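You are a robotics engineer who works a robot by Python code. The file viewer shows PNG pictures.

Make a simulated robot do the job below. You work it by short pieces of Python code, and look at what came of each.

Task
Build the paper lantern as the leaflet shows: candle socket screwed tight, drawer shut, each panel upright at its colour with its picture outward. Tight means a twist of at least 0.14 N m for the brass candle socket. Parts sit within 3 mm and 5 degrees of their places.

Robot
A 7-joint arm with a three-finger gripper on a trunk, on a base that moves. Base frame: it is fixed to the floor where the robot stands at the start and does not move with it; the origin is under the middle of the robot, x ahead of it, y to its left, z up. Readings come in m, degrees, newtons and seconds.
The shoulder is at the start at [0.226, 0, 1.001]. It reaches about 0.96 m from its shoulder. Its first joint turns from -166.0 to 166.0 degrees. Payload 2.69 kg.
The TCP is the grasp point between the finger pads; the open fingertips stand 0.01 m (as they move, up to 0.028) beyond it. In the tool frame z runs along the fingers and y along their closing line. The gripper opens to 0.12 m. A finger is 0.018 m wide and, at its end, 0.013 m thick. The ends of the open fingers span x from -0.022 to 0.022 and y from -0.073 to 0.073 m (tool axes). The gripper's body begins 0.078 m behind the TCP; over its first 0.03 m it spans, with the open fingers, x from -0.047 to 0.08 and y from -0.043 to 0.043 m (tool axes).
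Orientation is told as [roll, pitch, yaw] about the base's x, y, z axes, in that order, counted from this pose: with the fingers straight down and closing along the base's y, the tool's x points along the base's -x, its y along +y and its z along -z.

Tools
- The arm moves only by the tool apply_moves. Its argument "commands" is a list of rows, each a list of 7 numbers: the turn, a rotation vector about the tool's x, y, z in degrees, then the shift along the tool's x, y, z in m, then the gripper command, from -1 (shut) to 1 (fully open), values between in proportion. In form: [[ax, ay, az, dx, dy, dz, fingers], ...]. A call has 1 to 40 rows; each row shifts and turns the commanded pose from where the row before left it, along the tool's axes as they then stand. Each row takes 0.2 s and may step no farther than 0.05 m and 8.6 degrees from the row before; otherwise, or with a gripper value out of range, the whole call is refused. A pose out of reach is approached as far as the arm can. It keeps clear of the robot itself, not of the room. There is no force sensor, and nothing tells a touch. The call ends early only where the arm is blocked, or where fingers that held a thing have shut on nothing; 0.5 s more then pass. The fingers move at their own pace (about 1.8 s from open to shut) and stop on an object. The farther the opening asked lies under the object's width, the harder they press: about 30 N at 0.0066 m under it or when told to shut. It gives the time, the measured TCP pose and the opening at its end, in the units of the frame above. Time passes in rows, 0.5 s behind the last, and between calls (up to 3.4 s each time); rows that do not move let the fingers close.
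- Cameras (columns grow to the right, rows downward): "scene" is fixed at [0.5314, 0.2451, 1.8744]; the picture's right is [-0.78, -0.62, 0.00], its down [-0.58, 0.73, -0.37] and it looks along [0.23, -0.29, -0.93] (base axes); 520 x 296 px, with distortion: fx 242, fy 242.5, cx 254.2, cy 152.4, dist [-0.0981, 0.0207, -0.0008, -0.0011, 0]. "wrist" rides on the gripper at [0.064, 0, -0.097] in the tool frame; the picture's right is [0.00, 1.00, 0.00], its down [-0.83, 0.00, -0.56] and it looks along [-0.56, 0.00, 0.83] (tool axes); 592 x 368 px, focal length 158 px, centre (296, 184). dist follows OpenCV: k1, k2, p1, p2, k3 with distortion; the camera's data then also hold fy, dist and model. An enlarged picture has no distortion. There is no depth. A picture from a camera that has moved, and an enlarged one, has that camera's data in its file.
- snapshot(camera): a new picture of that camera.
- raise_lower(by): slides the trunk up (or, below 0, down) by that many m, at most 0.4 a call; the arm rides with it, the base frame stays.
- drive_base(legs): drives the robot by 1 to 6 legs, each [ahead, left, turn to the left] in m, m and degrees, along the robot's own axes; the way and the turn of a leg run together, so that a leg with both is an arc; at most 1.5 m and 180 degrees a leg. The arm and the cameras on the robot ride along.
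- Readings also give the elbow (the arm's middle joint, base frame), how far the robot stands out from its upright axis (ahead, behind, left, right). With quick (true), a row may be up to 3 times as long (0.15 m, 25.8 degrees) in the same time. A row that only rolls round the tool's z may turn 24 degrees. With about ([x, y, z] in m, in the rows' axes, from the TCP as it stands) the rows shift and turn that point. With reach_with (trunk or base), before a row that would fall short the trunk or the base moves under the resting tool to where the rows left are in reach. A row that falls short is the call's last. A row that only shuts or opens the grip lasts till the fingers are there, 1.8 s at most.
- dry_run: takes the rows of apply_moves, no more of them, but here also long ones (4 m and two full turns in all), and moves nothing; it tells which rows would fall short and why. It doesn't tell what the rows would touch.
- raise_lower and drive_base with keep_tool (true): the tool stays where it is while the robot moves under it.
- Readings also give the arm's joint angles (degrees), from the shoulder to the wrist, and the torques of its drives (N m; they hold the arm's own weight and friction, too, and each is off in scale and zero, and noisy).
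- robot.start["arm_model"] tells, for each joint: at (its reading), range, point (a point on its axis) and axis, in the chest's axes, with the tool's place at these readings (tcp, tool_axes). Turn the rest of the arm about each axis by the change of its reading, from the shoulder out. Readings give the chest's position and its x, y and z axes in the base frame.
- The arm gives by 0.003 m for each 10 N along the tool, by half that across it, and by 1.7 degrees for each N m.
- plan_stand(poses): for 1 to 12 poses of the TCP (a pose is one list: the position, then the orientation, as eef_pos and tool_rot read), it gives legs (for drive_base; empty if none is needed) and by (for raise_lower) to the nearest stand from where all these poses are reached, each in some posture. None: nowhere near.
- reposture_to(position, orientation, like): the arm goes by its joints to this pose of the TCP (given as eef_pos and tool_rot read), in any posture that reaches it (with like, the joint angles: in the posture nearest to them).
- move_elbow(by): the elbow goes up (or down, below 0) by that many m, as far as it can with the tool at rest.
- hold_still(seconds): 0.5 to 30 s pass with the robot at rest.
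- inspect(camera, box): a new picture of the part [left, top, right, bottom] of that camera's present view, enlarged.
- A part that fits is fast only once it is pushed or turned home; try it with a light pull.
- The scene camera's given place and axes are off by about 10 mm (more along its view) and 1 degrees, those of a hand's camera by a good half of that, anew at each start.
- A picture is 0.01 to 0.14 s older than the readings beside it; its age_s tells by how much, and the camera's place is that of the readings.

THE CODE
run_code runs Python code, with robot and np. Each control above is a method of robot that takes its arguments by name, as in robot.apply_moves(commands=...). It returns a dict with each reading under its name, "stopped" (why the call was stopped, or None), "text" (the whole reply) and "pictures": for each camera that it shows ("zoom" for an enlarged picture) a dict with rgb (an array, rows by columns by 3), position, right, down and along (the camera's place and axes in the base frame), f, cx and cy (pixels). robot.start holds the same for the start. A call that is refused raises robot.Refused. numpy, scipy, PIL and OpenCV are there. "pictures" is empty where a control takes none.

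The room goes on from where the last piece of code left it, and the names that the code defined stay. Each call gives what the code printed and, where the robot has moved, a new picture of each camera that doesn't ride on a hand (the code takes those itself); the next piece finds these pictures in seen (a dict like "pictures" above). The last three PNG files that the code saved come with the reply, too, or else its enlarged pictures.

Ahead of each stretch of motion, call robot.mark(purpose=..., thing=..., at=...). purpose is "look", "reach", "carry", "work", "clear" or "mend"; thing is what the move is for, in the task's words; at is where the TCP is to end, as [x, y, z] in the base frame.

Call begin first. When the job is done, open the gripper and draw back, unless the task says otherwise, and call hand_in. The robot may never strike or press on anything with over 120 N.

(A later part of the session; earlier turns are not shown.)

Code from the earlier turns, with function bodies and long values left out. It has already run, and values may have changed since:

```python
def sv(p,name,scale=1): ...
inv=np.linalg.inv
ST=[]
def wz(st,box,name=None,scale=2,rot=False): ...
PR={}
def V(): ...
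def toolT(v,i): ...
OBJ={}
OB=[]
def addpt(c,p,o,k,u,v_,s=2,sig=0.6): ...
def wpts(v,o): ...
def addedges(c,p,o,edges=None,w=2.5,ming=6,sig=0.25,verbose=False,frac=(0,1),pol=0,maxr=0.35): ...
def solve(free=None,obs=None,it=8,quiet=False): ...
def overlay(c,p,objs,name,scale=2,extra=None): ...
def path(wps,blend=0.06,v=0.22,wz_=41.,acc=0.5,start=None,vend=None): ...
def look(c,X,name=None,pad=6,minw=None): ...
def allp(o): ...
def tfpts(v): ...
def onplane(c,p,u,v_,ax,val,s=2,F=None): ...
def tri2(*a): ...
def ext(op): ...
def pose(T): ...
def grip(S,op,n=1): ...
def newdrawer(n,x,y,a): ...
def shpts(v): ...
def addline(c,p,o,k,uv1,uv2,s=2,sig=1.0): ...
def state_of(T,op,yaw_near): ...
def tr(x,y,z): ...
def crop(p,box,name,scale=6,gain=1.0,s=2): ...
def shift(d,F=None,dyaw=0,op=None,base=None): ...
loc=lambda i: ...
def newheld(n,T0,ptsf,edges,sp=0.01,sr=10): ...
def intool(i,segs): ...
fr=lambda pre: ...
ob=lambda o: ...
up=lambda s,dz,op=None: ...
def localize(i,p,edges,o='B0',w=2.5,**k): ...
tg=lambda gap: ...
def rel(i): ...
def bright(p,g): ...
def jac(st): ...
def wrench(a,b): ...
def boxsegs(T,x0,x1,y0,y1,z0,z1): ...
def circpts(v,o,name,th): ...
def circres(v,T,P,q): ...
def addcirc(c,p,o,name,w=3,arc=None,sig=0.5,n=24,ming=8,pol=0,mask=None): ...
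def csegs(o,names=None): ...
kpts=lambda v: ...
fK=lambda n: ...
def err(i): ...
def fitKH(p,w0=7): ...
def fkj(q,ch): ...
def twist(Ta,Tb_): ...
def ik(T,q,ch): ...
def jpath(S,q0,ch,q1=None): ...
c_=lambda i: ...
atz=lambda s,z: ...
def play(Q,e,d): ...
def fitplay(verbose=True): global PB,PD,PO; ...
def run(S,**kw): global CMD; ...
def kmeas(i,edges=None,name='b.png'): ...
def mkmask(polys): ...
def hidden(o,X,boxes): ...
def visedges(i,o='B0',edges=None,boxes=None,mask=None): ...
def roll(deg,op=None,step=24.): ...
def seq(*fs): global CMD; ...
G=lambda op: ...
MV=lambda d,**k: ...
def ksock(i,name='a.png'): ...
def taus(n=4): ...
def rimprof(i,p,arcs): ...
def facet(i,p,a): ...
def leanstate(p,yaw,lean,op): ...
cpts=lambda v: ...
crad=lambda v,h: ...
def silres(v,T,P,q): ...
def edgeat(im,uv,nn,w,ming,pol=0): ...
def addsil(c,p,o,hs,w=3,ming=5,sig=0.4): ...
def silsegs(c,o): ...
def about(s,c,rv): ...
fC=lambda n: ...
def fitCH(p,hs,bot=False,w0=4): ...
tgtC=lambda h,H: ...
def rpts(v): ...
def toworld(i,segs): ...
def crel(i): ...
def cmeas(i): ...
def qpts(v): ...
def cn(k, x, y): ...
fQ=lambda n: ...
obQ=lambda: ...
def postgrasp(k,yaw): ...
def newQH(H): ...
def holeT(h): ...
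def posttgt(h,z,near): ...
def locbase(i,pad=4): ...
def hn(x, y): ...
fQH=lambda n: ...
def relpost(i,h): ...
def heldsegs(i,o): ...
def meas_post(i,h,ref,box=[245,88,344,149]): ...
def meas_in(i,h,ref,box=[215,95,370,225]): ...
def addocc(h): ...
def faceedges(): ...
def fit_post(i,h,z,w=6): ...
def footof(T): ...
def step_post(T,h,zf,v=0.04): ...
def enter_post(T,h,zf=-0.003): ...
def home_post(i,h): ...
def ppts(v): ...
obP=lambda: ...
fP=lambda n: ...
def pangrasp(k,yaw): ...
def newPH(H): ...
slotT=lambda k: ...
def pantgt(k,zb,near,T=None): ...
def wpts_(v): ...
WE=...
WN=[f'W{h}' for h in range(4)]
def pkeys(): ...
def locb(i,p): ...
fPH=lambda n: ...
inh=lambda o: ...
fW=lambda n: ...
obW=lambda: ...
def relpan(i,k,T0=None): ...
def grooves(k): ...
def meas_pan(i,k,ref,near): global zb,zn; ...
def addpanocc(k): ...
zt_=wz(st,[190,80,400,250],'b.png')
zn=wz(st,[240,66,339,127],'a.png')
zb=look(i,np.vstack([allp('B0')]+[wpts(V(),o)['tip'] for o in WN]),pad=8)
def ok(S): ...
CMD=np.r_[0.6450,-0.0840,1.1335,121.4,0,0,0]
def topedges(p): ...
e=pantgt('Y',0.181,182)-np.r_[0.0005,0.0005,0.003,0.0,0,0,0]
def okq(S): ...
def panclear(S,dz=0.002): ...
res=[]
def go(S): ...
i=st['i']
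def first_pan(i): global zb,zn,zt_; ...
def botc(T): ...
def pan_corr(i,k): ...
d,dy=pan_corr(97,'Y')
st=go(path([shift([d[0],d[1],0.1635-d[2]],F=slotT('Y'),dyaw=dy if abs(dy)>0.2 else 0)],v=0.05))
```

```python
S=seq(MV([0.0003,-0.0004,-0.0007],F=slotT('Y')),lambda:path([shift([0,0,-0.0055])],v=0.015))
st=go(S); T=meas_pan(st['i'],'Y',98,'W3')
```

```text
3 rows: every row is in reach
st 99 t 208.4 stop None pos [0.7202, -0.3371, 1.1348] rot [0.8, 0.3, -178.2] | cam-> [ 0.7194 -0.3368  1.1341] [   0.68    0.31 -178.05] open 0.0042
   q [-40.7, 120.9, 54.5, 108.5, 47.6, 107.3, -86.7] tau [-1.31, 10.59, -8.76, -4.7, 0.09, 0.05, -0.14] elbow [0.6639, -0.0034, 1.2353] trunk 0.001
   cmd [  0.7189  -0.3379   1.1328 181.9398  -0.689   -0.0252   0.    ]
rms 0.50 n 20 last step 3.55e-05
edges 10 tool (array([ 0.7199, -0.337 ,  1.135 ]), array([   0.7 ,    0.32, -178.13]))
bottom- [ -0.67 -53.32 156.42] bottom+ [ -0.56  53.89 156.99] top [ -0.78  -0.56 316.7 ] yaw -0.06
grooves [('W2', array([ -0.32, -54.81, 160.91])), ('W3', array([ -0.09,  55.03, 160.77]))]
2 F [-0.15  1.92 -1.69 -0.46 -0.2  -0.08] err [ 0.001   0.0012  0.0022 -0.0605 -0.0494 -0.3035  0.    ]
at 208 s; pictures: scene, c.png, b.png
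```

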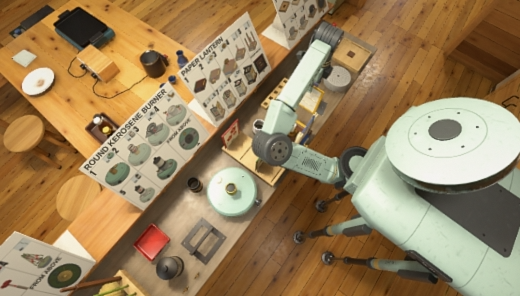

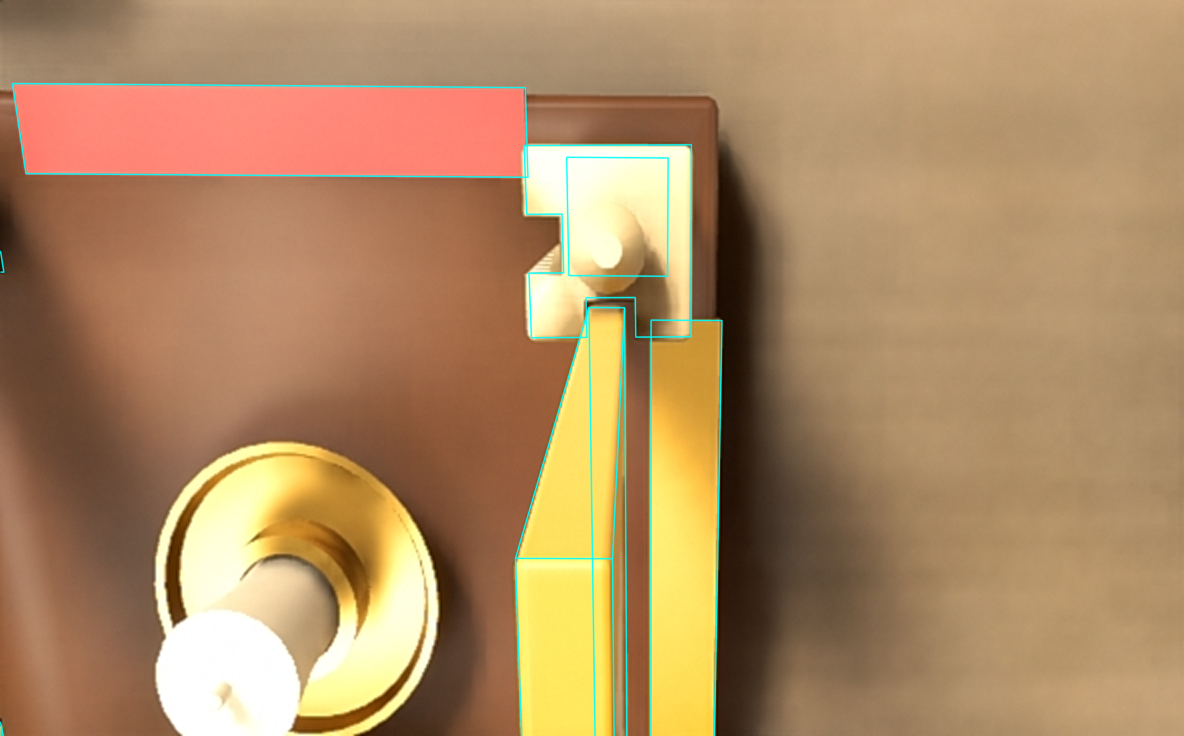

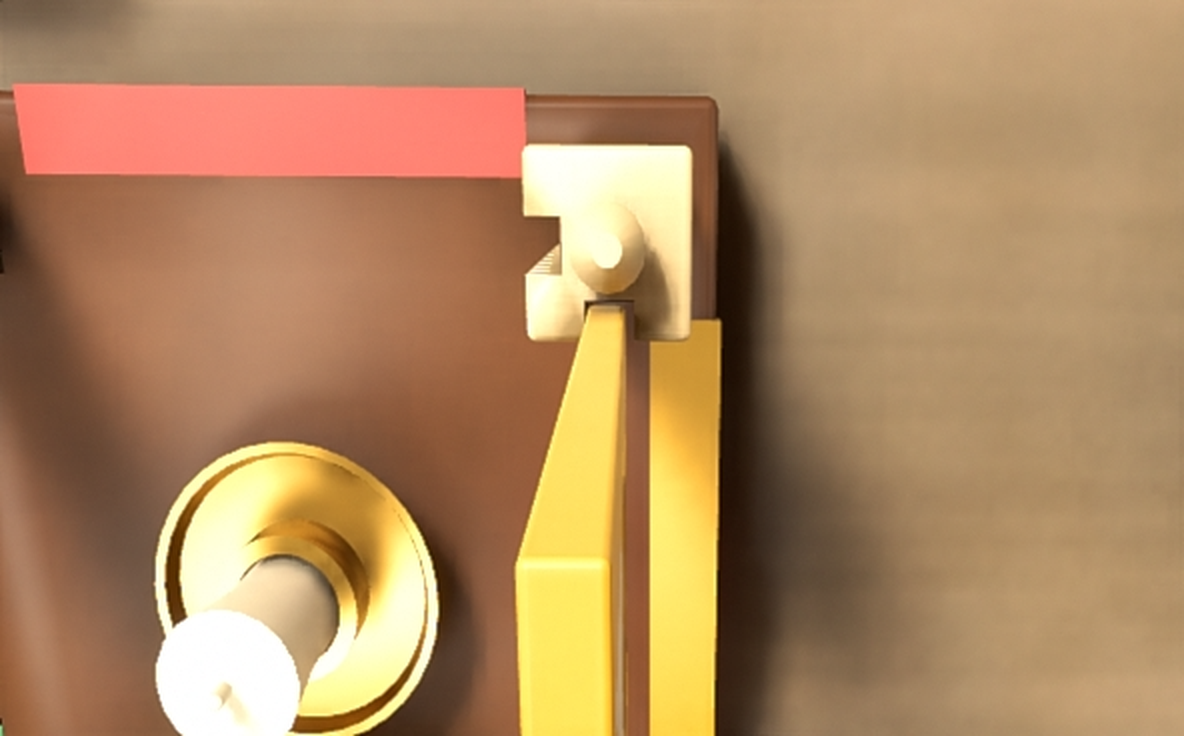

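```python
def slide_pan(i,k,near,name):
    d,dy=pan_corr(i,k)
    e=shift([d[0],d[1],0.001-d[2]-0.0025],F=slotT(k))
    robot.mark(purpose='carry',thing=name,at=[float(x) for x in e[:3]])
    st=go(path([up(e,0.145),up(e,0.010),e],v=[0.08,0.08,0.025])); j=st['i']; T=meas_pan(j,k,i,near)
    z=wz(st,[130,20,460,290]); overlay(j,z,['B0']+WN,'a.png',extra=heldsegs(j,'PH')); sv(z,'c.png',2); return T
T=slide_pan(99,'Y','W3','yellow panel')
```

```text
grooves [('W2', array([ -0.32, -54.81, 160.91])), ('W3', array([ -0.09,  55.03, 160.77]))]
13 rows: every row is in reach
st 100 t 211.3 stop None pos [0.7198, -0.3384, 0.9788] rot [0.8, 0.3, -178.2] | cam-> [ 0.7194 -0.3366  0.9788] [   0.69    0.2  -177.92] open 0.0042
   q [-42.6, 111.3, 68.4, 127.1, 60.5, 92.4, -91.2] tau [-0.83, 10.79, -8.67, -2.78, -0.22, 0.0, -0.05] elbow [0.6859, 0.025, 1.1795] trunk 0.001
   cmd [  0.7188  -0.3383   0.9746 181.9398  -0.689   -0.0252   0.    ]
rms 0.62 n 16 last step 4.79e-05
edges 8 tool (array([ 0.7197, -0.3374,  0.9792]), array([   0.66,    0.24, -178.1 ]))
bottom- [ -0.25 -53.73   0.65] bottom+ [-0.25 53.48  1.21] top [ -0.46  -0.96 160.93] yaw -0.00
grooves [('W2', array([ -0.32, -54.81, 160.91])), ('W3', array([ -0.09,  55.03, 160.77]))]
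2 F [-4.75  1.05 -2.51 -0.3  -0.82 -0.08] err [ 0.0008  0.0013  0.0047 -0.0035 -0.0659 -0.3012  0.    ]
at 211 s; pictures: scene, b.png, a.png, c.png
```

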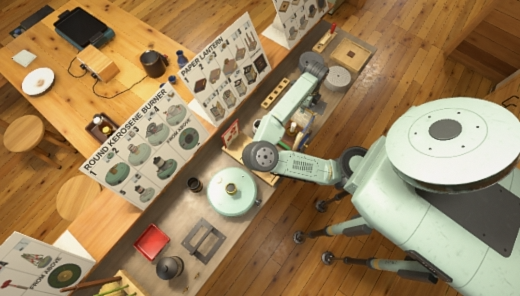

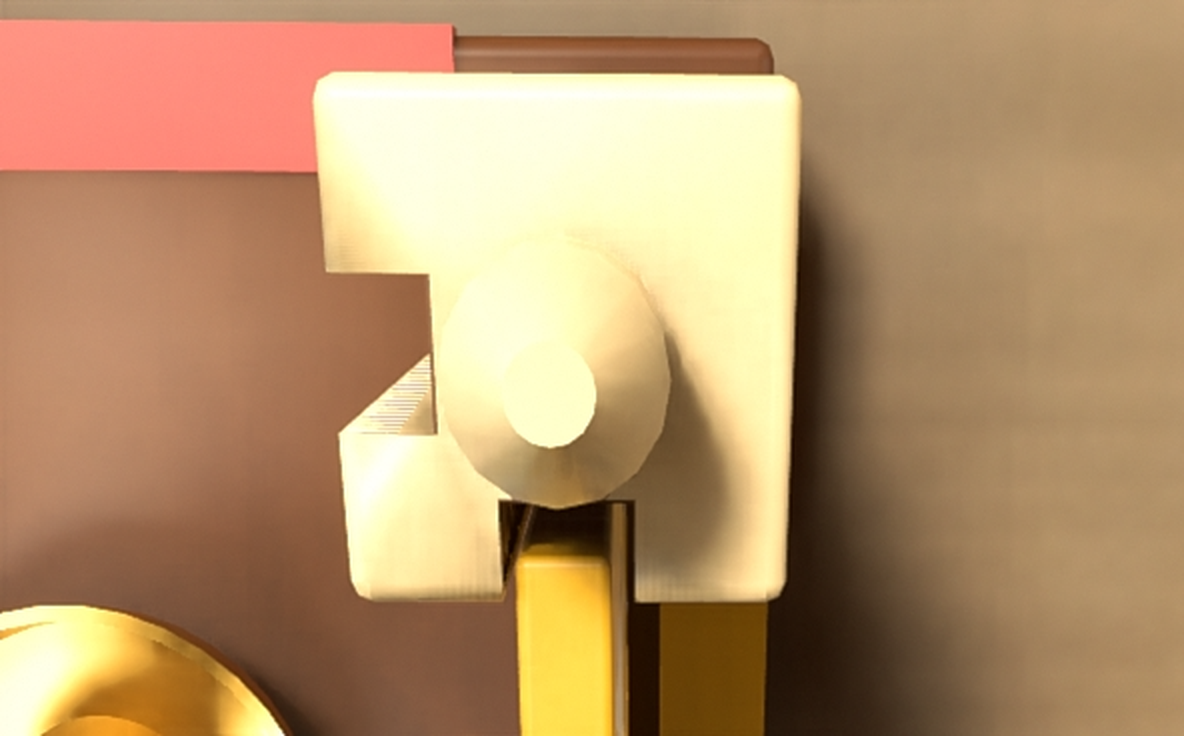

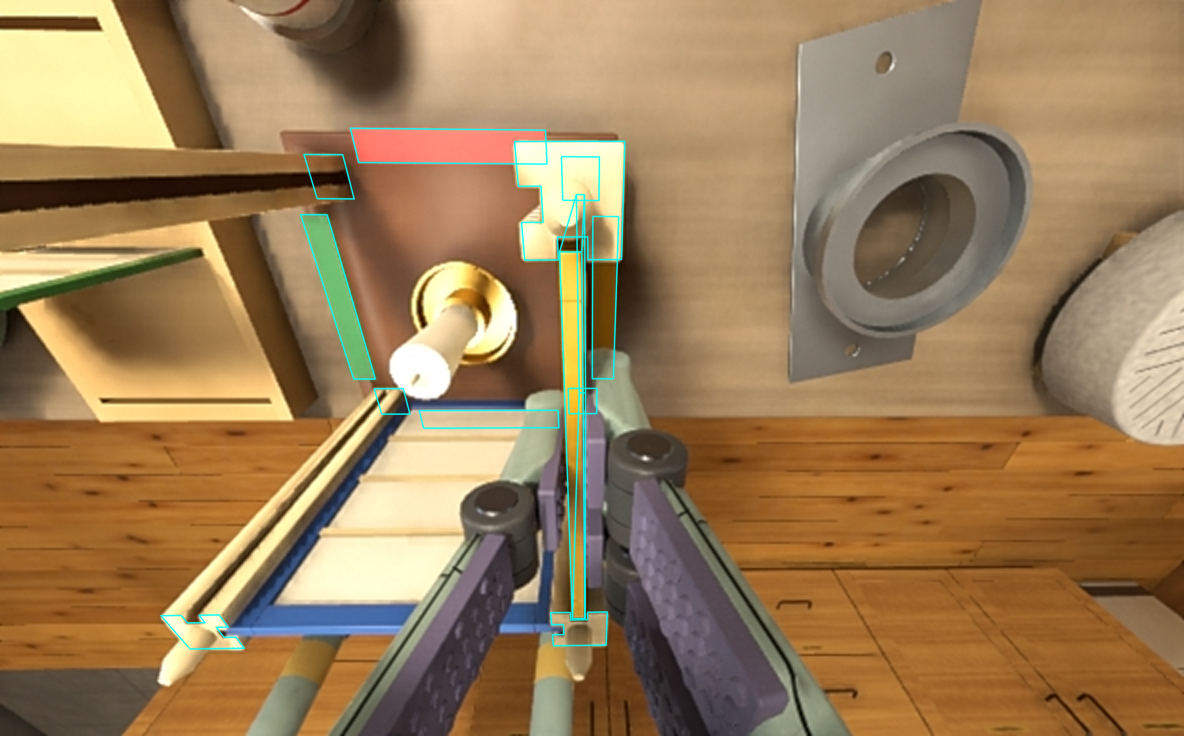

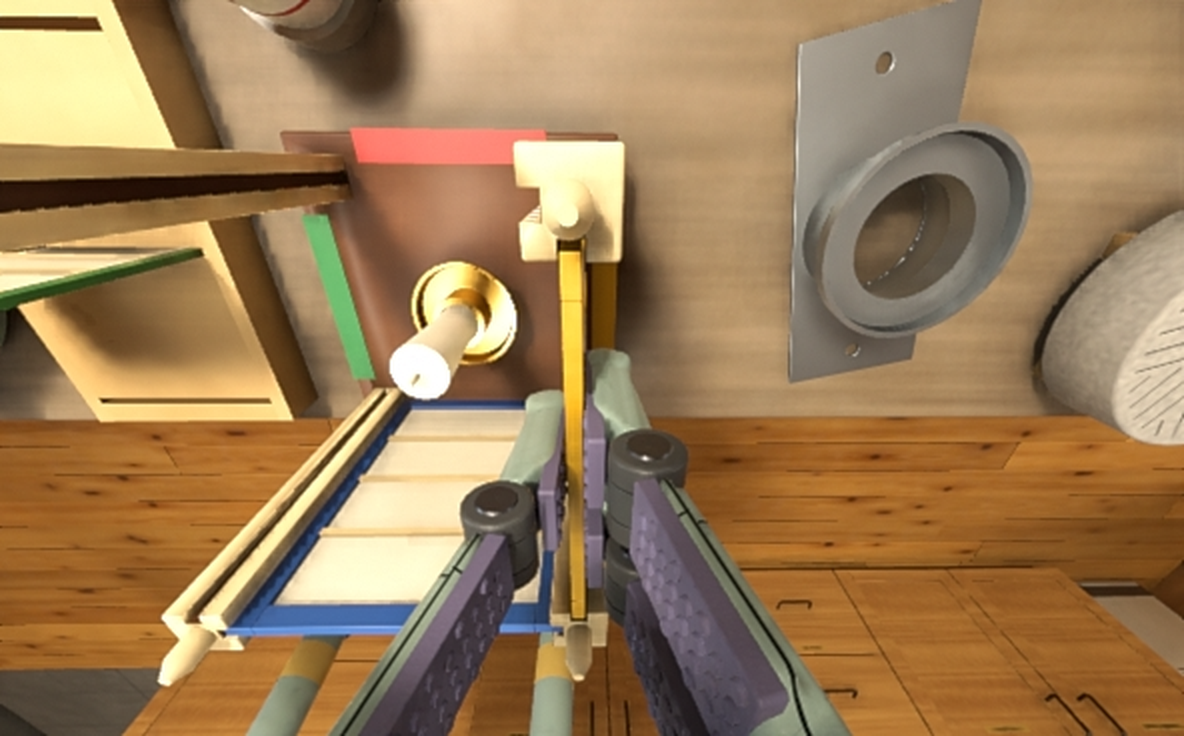

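```python
zf=look(100,np.array([wpts(V(),'W2')['top']]),'a.png',pad=20)
zf1=look(100,np.array([wpts(V(),'W1')['top']]),'b.png',pad=20)
e=pangrasp('R',270); e[3]+=0.1; e[2]-=0.0005; e[1]-=0.0005; print(e)
t=np.r_[0.778,-0.2757,1.157,92,0,0.7,0]
a=e.copy(); a[2]=1.12; a[3]-=10
b=np.r_[0.87,-0.12,1.163,220,0,0,0]
L=np.array([CMD,up(CMD,0.075),shift([-0.04,-0.05,0.11],base=e,dyaw=-5),up(e,0.06),e,a,b,up(t,0.006),t])
print(okq(L))
```

```text
[  0.9183  -0.071    0.9354 271.8838   0.       0.       0.024 ]
every row is in reach
at 211 s; pictures: scene, a.png, b.png
```

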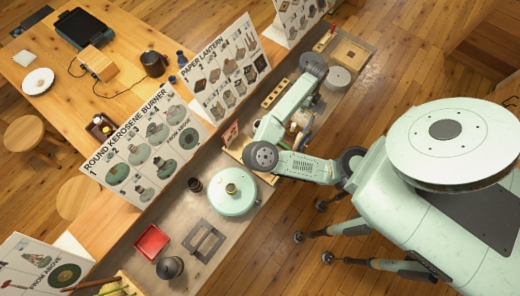

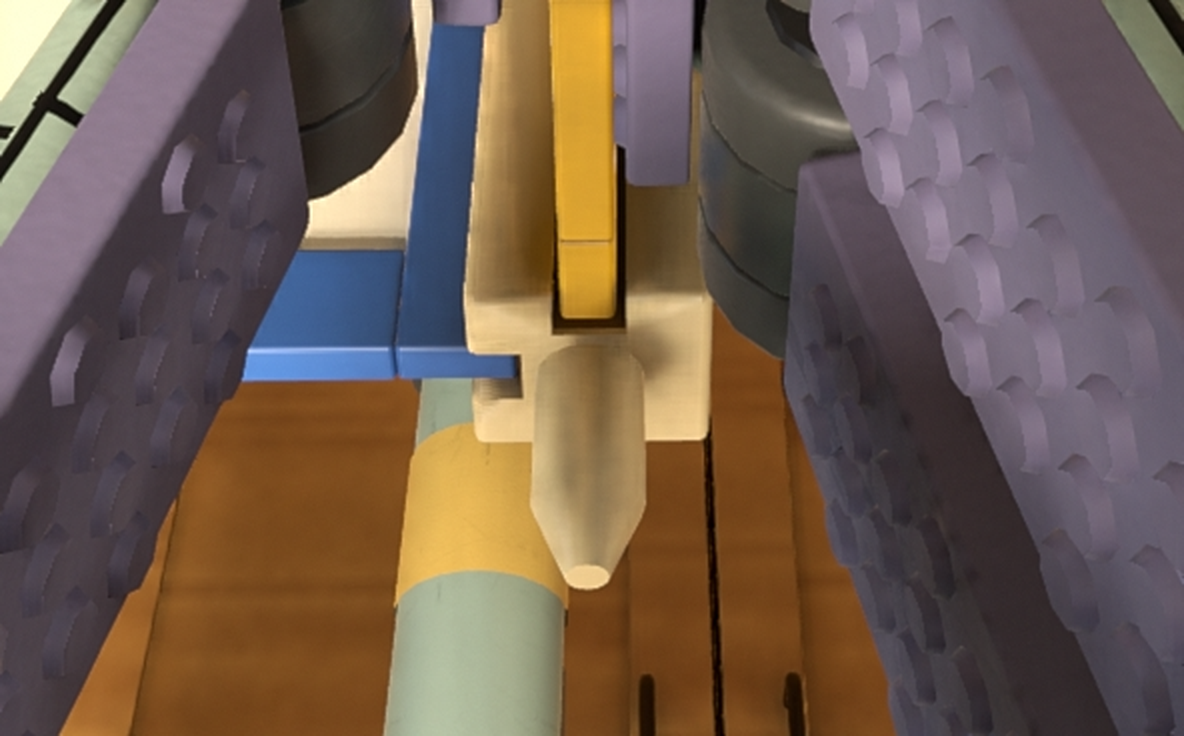

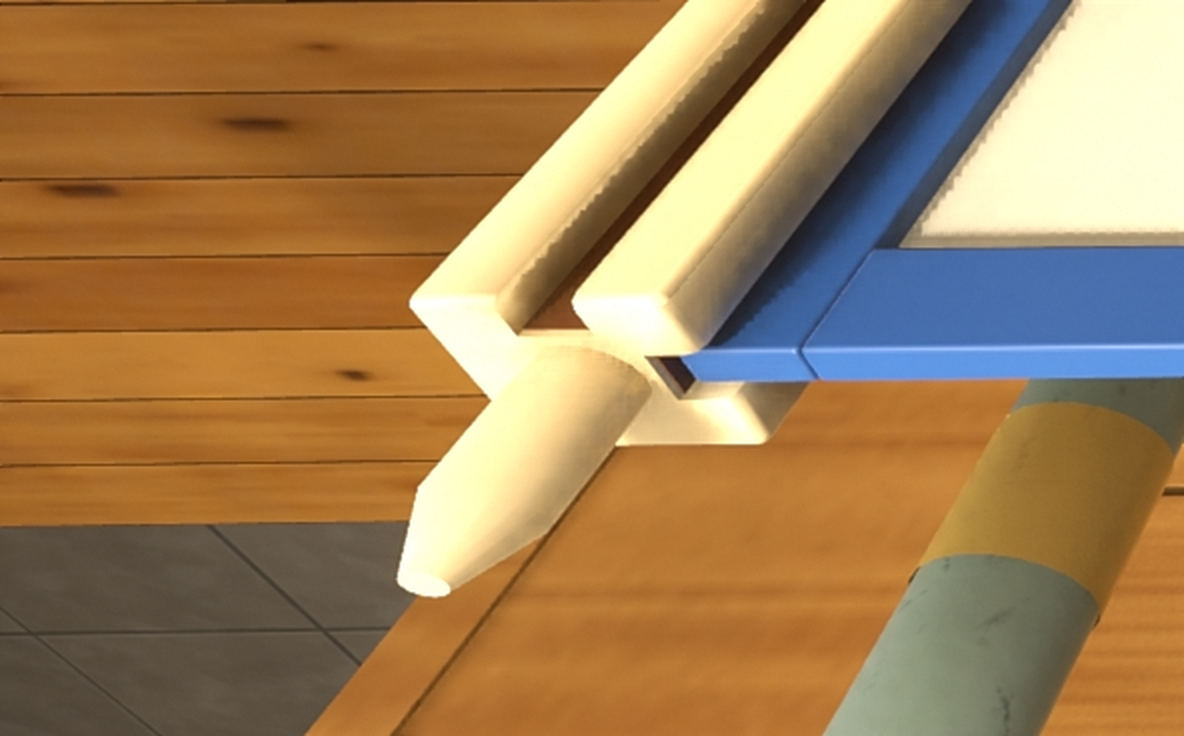

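```python
robot.mark(purpose='clear',thing='yellow panel',at=[float(x) for x in CMD[:3]])
st=run(seq(G(0.024))); addpanocc('Y')
S=path([shift([0,0,0.075]),shift([-0.04,-0.055,0.108],base=e,dyaw=-3),up(e,0.06),e],blend=[0.02,0.04,0.02,0.02]); print(S[:,:4])
robot.mark(purpose='reach',thing='red panel',at=[float(x) for x in e[:3]])
st=go(S); i=st['i']
z=wz(st,[190,80,400,250],'b.png'); overlay(i,z,['PR','PG'],'c.png'); sv(st['w'],'a.png',2)
```

```text
st 101 t 212.0 stop None pos [0.7193, -0.3364, 0.9777] rot [0.8, 0.3, -178.2] | cam-> [ 0.7186 -0.3371  0.9774] [   0.7     0.18 -178.03] open 0.024
   q [-42.6, 111.2, 68.6, 127.3, 60.7, 92.2, -91.3] tau [-1.0, 12.31, -9.79, -4.27, 0.01, 0.1, -0.14] elbow [0.6837, 0.0248, 1.1789] trunk 0.001
   cmd [  0.7188  -0.3383   0.9746 181.9398  -0.689   -0.0252   0.024 ]
[[  0.7188  -0.3383   0.9746 181.9398]
 [  0.7188  -0.3383   0.9836 181.9398]
 [  0.7188  -0.3383   1.0104 181.9398]
 [  0.7235  -0.332    1.0466 184.5171]
 [  0.7377  -0.3131   1.0489 192.2774]
 [  0.752   -0.2941   1.0483 200.0377]
 [  0.7662  -0.2752   1.0478 207.7979]
 [  0.7805  -0.2562   1.0472 215.5582]
 [  0.7947  -0.2373   1.0466 223.3185]
 [  0.809   -0.2183   1.0461 231.0788]
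 [  0.8232  -0.1994   1.0455 238.8391]
 [  0.8374  -0.1804   1.045  246.5994]
 [  0.8517  -0.1615   1.0444 254.3596]
 [  0.8672  -0.1408   1.0421 262.1199]
 [  0.8886  -0.1119   1.0297 269.0675]
 [  0.909   -0.0839   1.0066 271.1816]
 [  0.9183  -0.071    0.9712 271.8838]
 [  0.9183  -0.071    0.9444 271.8838]
 [  0.9183  -0.071    0.9354 271.8838]]
18 rows: every row is in reach
st 102 t 216.1 stop None pos [0.9209, -0.069, 0.939] rot [0.3, -0.1, -88.5] | cam-> [ 0.9194 -0.07    0.9383] [  0.16  -0.01 -88.12] open 0.024
   q [-62.6, 108.0, 85.3, 97.0, 71.7, 92.1, -127.0] tau [-1.37, 17.34, -11.94, -2.32, 0.03, 0.15, -0.13] elbow [0.6041, 0.1109, 1.1474] trunk 0.001
   cmd [  0.9183  -0.071    0.9354 271.8838   0.       0.       0.024 ]
at 216 s; pictures: scene, b.png, c.png, a.png
```

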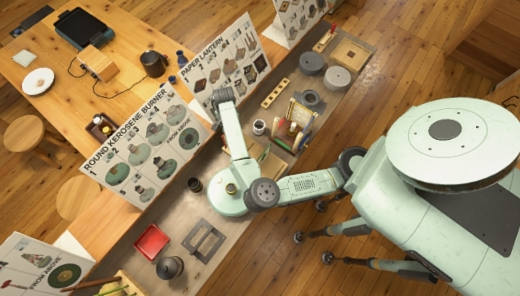

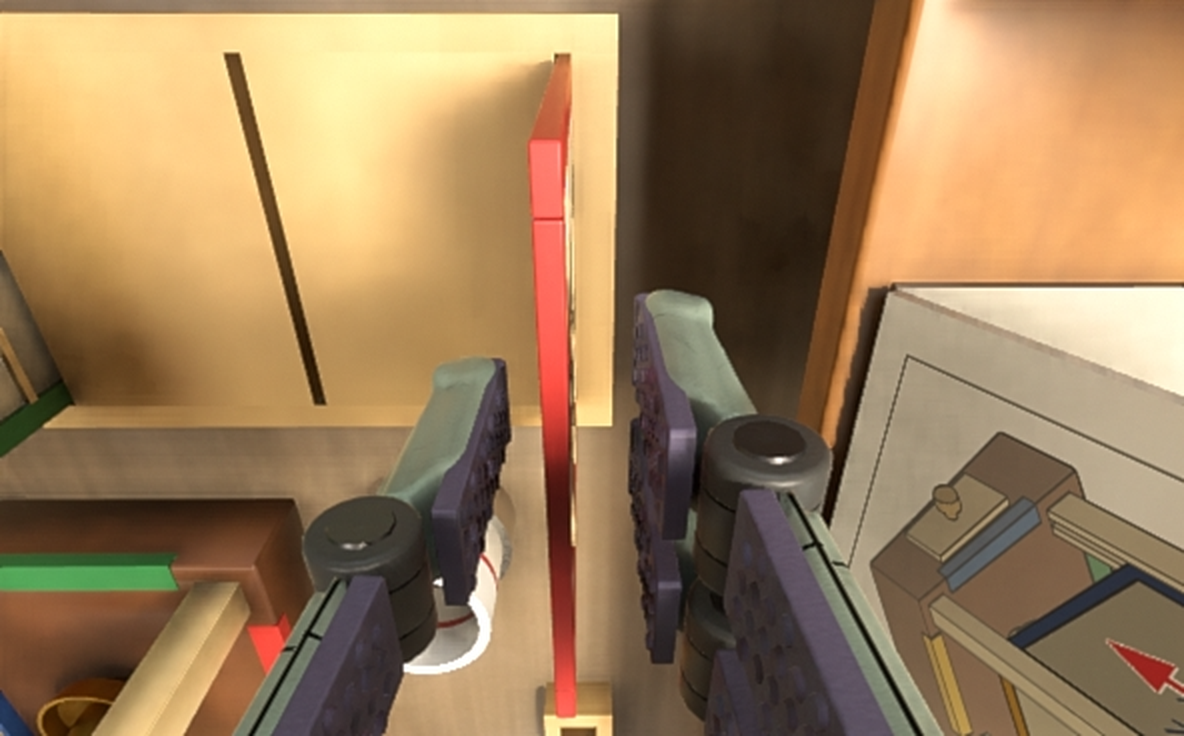

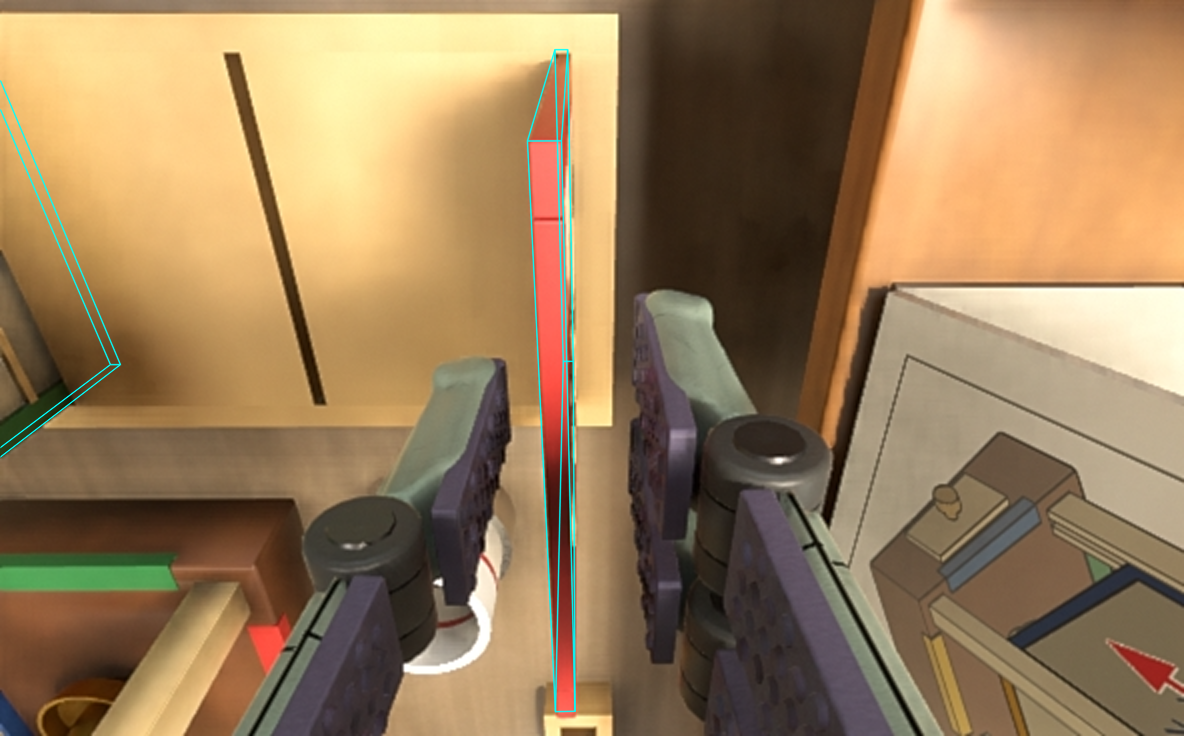

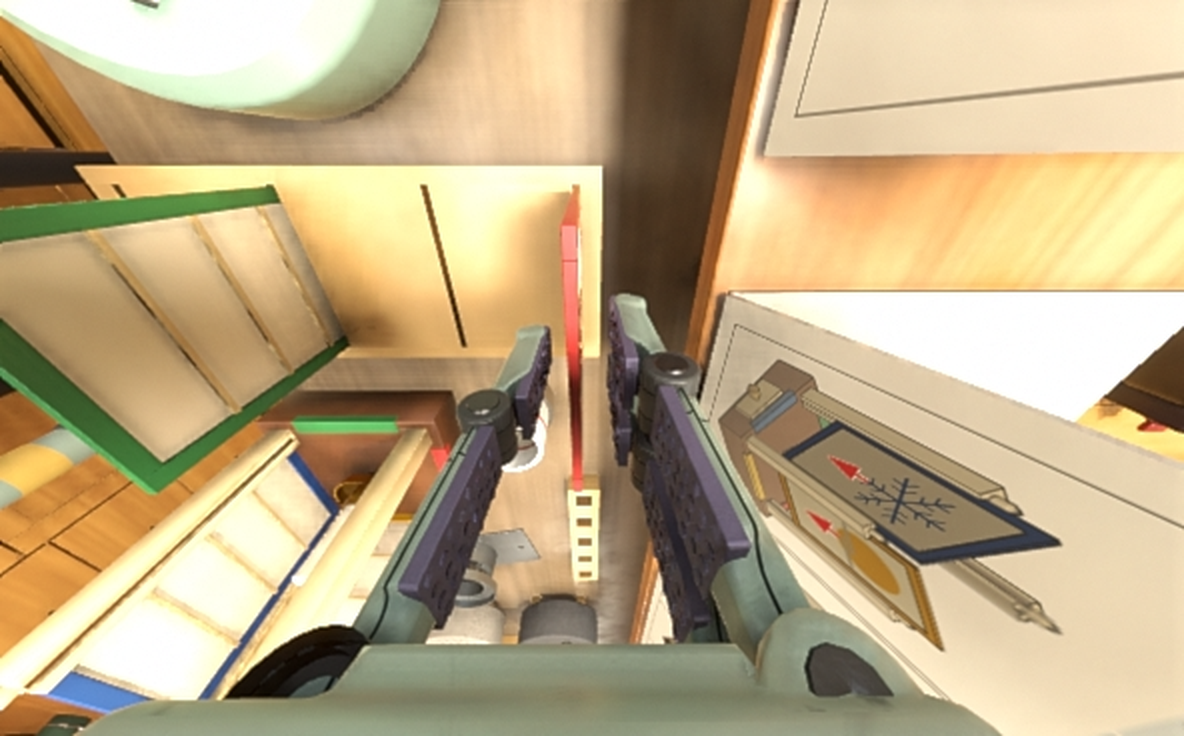

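```python
st=run(seq(MV([-0.0012,0,-0.0005],op=0.018),G(0.0))); i=st['i']
H=inv(toolT(V(),i))@OBJ['PR'][0](V()); print(H[:3,3]); H[2,3]+=0.001; newPH(H)
PR['PH_4'][0]=PR['PH_4'][1]=np.radians(-0.7)
e=pantgt('R',0.182,92)-np.r_[0.0008,0.001,0.0028,0.3,0,0,0]; print(e)
a=CMD.copy(); a[2]=1.10; a[3]-=25; a[0]-=0.005
b=np.r_[0.875,-0.12,e[2]+0.008,205,0,0,0]
S=path([up(CMD,0.045),a,b,up(e,0.008),e],blend=[0.01,0.04,0.04,0.008,0.01],v=[0.1,0.22,0.22,0.22,0.06]); print(S[:,:4],panclear(S))
robot.mark(purpose='carry',thing='red panel',at=[float(x) for x in e[:3]])
st=go(S); i=st['i']
first_pan(i); relpan(i,'R'); grooves('R'); print(err(i)); sv(zt_,'b.png',2)
```

```text
st 103 t 217.2 stop None pos [0.9201, -0.0704, 0.9372] rot [0.0, 0.0, -88.4] | cam-> [ 0.9192 -0.0699  0.9361] [ -0.09   0.03 -88.02] open 0.0039
   q [-62.6, 108.0, 85.4, 97.1, 71.6, 92.2, -127.2] tau [0.25, 17.77, -11.46, -2.91, 0.1, 0.06, -0.16] elbow [0.6041, 0.1109, 1.1474] trunk 0.001
   cmd [  0.9171  -0.071    0.9349 271.8838   0.       0.       0.    ]
[-0.0003 -0.0007 -0.0061]
[ 0.7772 -0.2771  1.1594 91.5506 -0.0226  0.6996  0.    ]
[[  0.9171  -0.071    0.9349 271.8838]
 [  0.9171  -0.071    0.9442 271.8838]
 [  0.9171  -0.071    0.9634 271.8838]
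 [  0.9168  -0.071    0.9868 270.3965]
 [  0.9154  -0.071    1.0222 263.0849]
 [  0.9138  -0.071    1.0601 255.1843]
 [  0.9103  -0.0742   1.0893 247.2836]
 [  0.9049  -0.0808   1.1093 239.3829]
 [  0.8984  -0.0891   1.1246 231.4823]
 [  0.8915  -0.0983   1.1375 223.5816]
 [  0.8845  -0.1077   1.1486 215.6809]
 [  0.8776  -0.1176   1.1567 207.7803]
 [  0.8707  -0.1278   1.1622 199.8796]
 [  0.8638  -0.1383   1.1657 191.9791]
 [  0.857   -0.149    1.1672 184.0785]
 [  0.8501  -0.1599   1.1674 176.178 ]
 [  0.8433  -0.1708   1.1674 168.2775]
 [  0.8365  -0.1818   1.1674 160.3769]
 [  0.8297  -0.1927   1.1674 152.4764]
 [  0.8229  -0.2037   1.1674 144.5759]
 [  0.8161  -0.2146   1.1674 136.6754]
 [  0.8093  -0.2255   1.1674 128.7749]
 [  0.8025  -0.2365   1.1674 120.8743]
 [  0.7956  -0.2474   1.1674 112.9738]
 [  0.7888  -0.2583   1.1674 105.0733]
 [  0.7822  -0.269    1.1674  97.399 ]
 [  0.7779  -0.2759   1.166   92.3714]
 [  0.7772  -0.2771   1.1594  91.5506]] 0.011606872823117786
27 rows: every row is in reach
st 104 t 223.1 stop None pos [0.7776, -0.2778, 1.1619] rot [0.6, -0.1, 91.5] | cam-> [ 0.778  -0.2778  1.1621] [ 0.52 -0.09 91.69] open 0.0039
   q [-44.7, 119.6, 55.6, 98.6, 51.4, 114.6, 16.5] tau [-0.25, 12.66, -8.85, -4.18, -0.06, 0.07, -0.18] elbow [0.6568, 0.0157, 1.2366] trunk 0.001
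   cmd [ 0.7772 -0.2771  1.1594 91.5506 -0.0226  0.6996  0.    ]
rms 0.46 n 16 last step 0.000131
edges 8 tool (array([ 0.7782, -0.2775,  1.1624]), array([ 0.45, -0.23, 91.55]))
bottom- [  0.55 -54.4  181.98] bottom+ [  1.12  52.81 182.42] top [  0.13  -1.45 342.2 ] yaw -0.30
grooves [('W3', array([  0.02, -54.82, 160.77])), ('W0', array([ -0.03,  55.3 , 160.31]))]
[ 0.001  -0.0004  0.003  -0.0016  0.2448 -0.2433  0.    ]
at 223 s; pictures: scene, a.png, c.png, b.png
```

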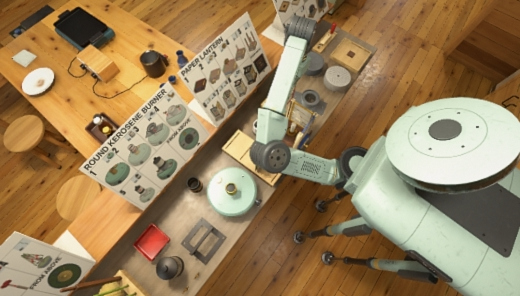

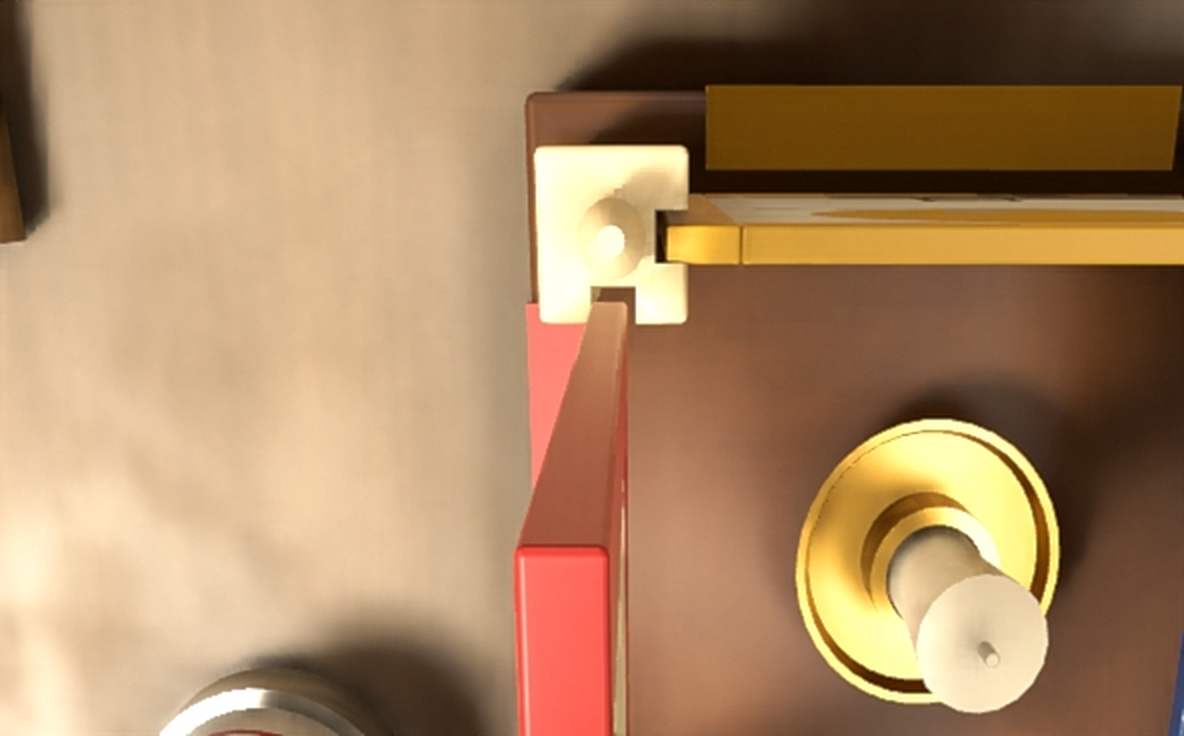

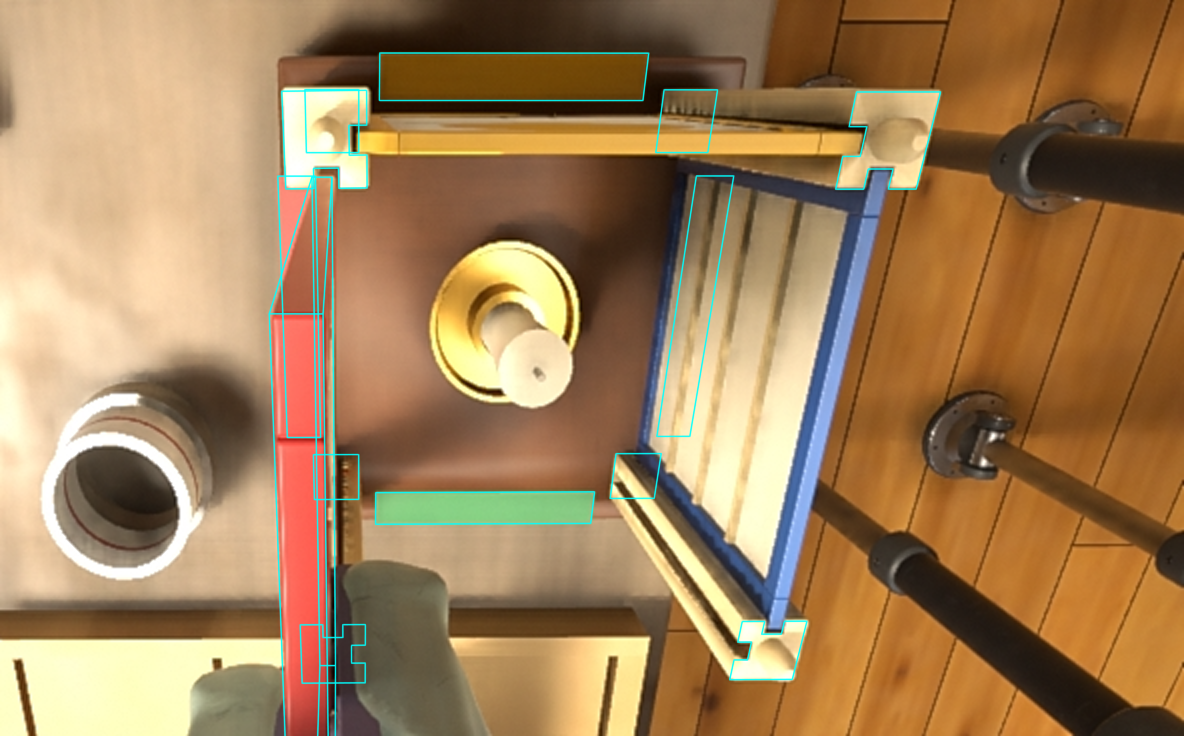

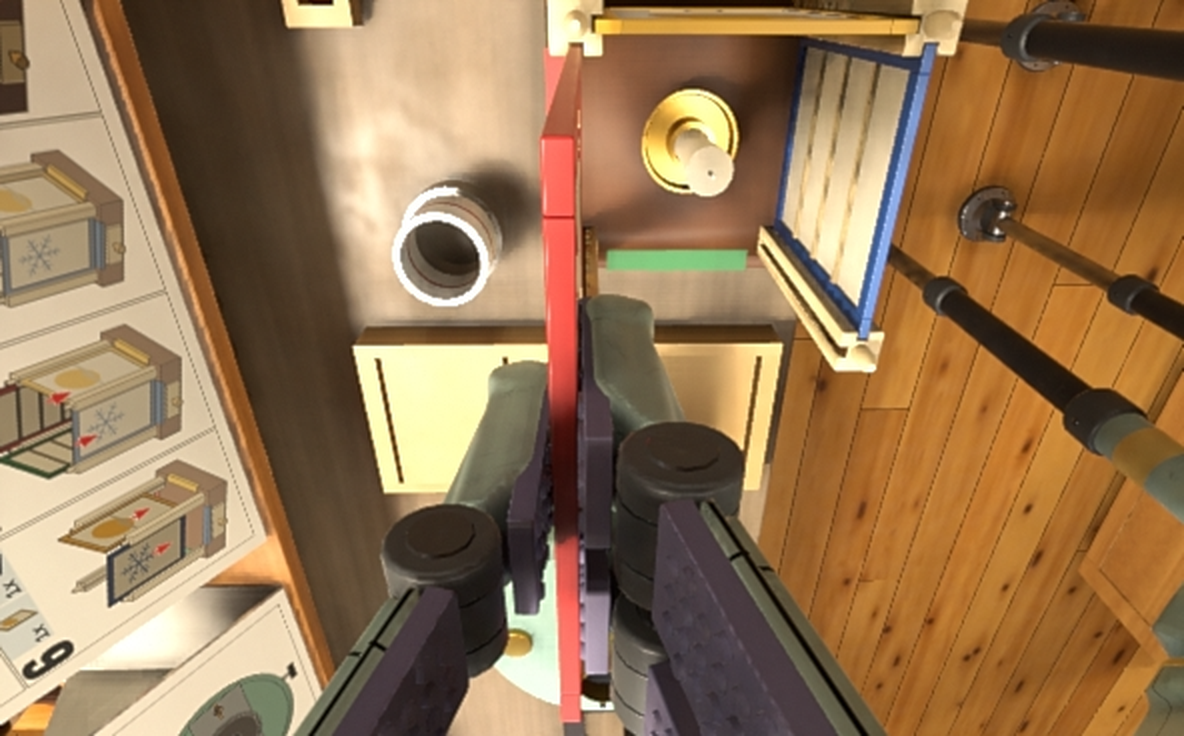

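```python
n,f,l,r=pkeys()
for k,uv in [('b'+l+n,(592,302)),('b'+r+n,(627,302)),('t'+l+n,(514.5,546)),('t'+r+n,(608,546))]: addpt('T',zn,'PH',k,*uv)
for k,uv in [('t'+l+f,(561,721.5)),('t'+r+f,(581,721.5))]: addpt('T',zt_,'PH',k,*uv)
topedges(zt_)
def refitW(i,p,o,tip,edges=WE):
    OB[:]=[q for q in OB if q['o']!=o]; addpt(i,p,o,'tip',*tip)
    for w in (3,1.5):
        n=addedges(i,p,o,edges,w=w,frac=(0.15,0.85)); solve(fr(o+'_'),ob(o),quiet=True)
    print(n,end=' '); inh(o)
refitW(104,zn,'W3',(611,240))
relpan(104,'R'); d,dy=pan_corr(104,'R'); print(d,dy)
st=go(path([shift([d[0],d[1],0.164-d[2]],F=slotT('R'),dyaw=dy if abs(dy)>0.2 else 0)],v=0.05)); T=meas_pan(st['i'],'R',104,'W3')
```

```text
3
rms 0.55 n 18 last step 0.00014
PH [-0.21 -0.3   1.79 -0.01 -0.52  0.01]
12 W3 [-0.16  0.29  0.57 -0.   -0.01 -0.28]
bottom- [ -0.14 -54.73 183.78] bottom+ [  0.41  52.48 184.2 ] top [ -0.07  -1.75 343.99] yaw -0.29
grooves [('W3', array([ -0.27, -55.12, 160.87])), ('W0', array([ -0.03,  55.3 , 160.31]))]
[-0.0003  0.0012  0.184 ] 0.2093234077282426
3 rows: every row is in reach
st 105 t 224.2 stop None pos [0.7791, -0.2765, 1.143] rot [0.7, -0.1, 91.6] | cam-> [ 0.7783 -0.275   1.1414] [ 0.61 -0.   91.83] open 0.0039
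   q [-45.7, 117.8, 56.4, 101.8, 52.3, 112.8, 15.8] tau [-0.78, 13.05, -9.22, -4.39, 0.01, 0.1, -0.13] elbow [0.6558, 0.0242, 1.2221] trunk 0.001
   cmd [ 0.7768 -0.2759  1.1394 91.7599 -0.0226  0.6996  0.    ]
rms 0.80 n 16 last step 0.000608
edges 8 tool (array([ 0.7787, -0.2755,  1.1419]), array([ 0.64, -0.13, 91.68]))
bottom- [ -0.61 -52.99 163.41] bottom+ [ -0.23  54.22 163.57] top [ -0.61   0.37 323.49] yaw -0.20
grooves [('W3', array([ -0.27, -55.12, 160.87])), ('W0', array([ -0.03,  55.3 , 160.31]))]
2 F [-0.54  1.38  0.83 -0.26 -0.22 -0.05] err [ 0.0007  0.0005  0.0025 -0.1168  0.1067 -0.2426  0.    ]
at 224 s; pictures: scene, c.png, b.png
```

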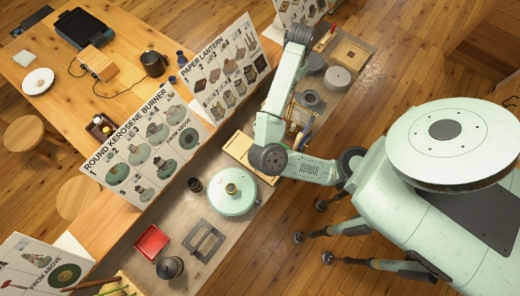

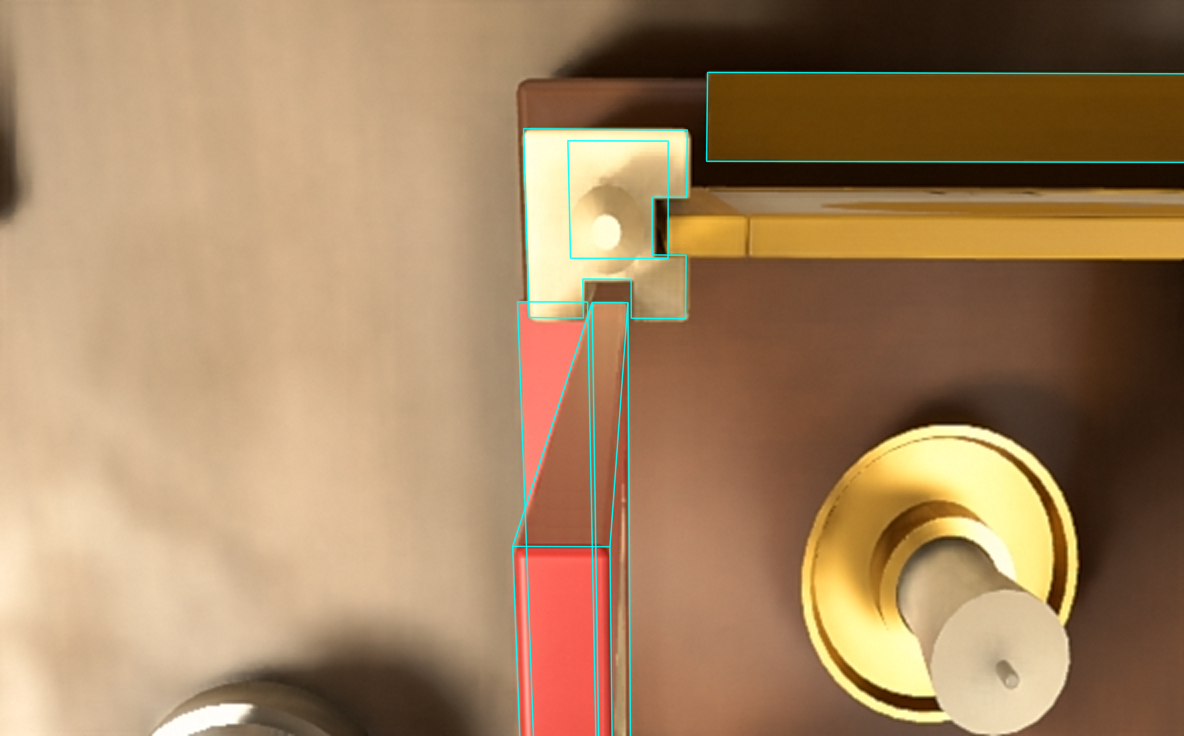

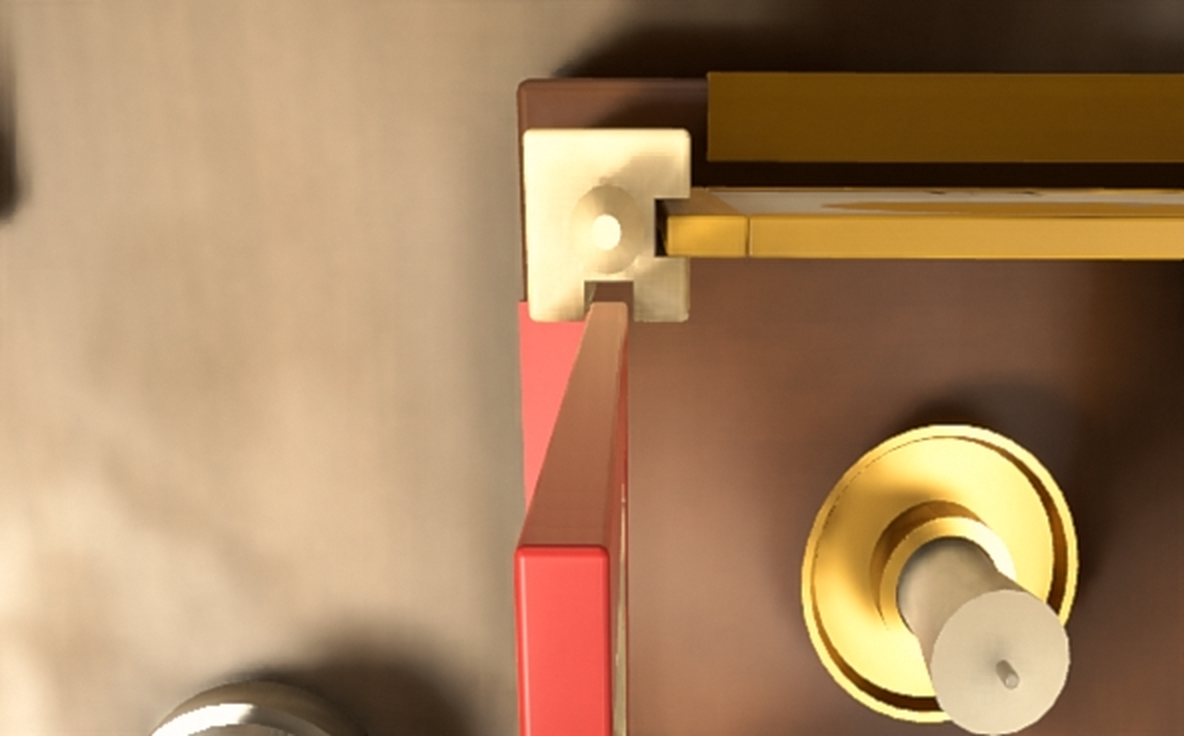

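```python
S=seq(MV([0.00015,-0.0007,-0.0012],F=slotT('R')),lambda:path([shift([0,0,-0.0058])],v=0.015))
st=go(S); T=meas_pan(st['i'],'R',105,'W3')
```

```text
4 rows: every row is in reach
st 106 t 225.3 stop None pos [0.7787, -0.2757, 1.1336] rot [0.6, -0.1, 91.6] | cam-> [ 0.778  -0.2751  1.135 ] [ 0.6  -0.12 91.88] open 0.0039
   q [-45.9, 117.2, 56.8, 103.1, 52.7, 112.1, 15.4] tau [-0.85, 12.54, -9.27, -3.98, -0.02, 0.06, -0.18] elbow [0.6565, 0.0293, 1.2158] trunk 0.001
   cmd [ 0.777  -0.2765  1.1324 91.7599 -0.0226  0.6996  0.    ]
rms 0.66 n 16 last step 0.000207
edges 8 tool (array([ 0.7783, -0.2753,  1.1341]), array([ 0.58, -0.13, 91.66]))
bottom- [ -0.75 -52.93 155.53] bottom+ [ -0.33  54.28 155.78] top [ -0.83   0.29 315.65] yaw -0.22
grooves [('W3', array([ -0.27, -55.12, 160.87])), ('W0', array([ -0.03,  55.3 , 160.31]))]
2 F [-1.47  0.79 -1.54 -0.24 -0.3   0.05] err [ 0.0003  0.0011  0.0017 -0.1391  0.1574 -0.2758  0.    ]
at 225 s; pictures: scene, c.png, b.png
```

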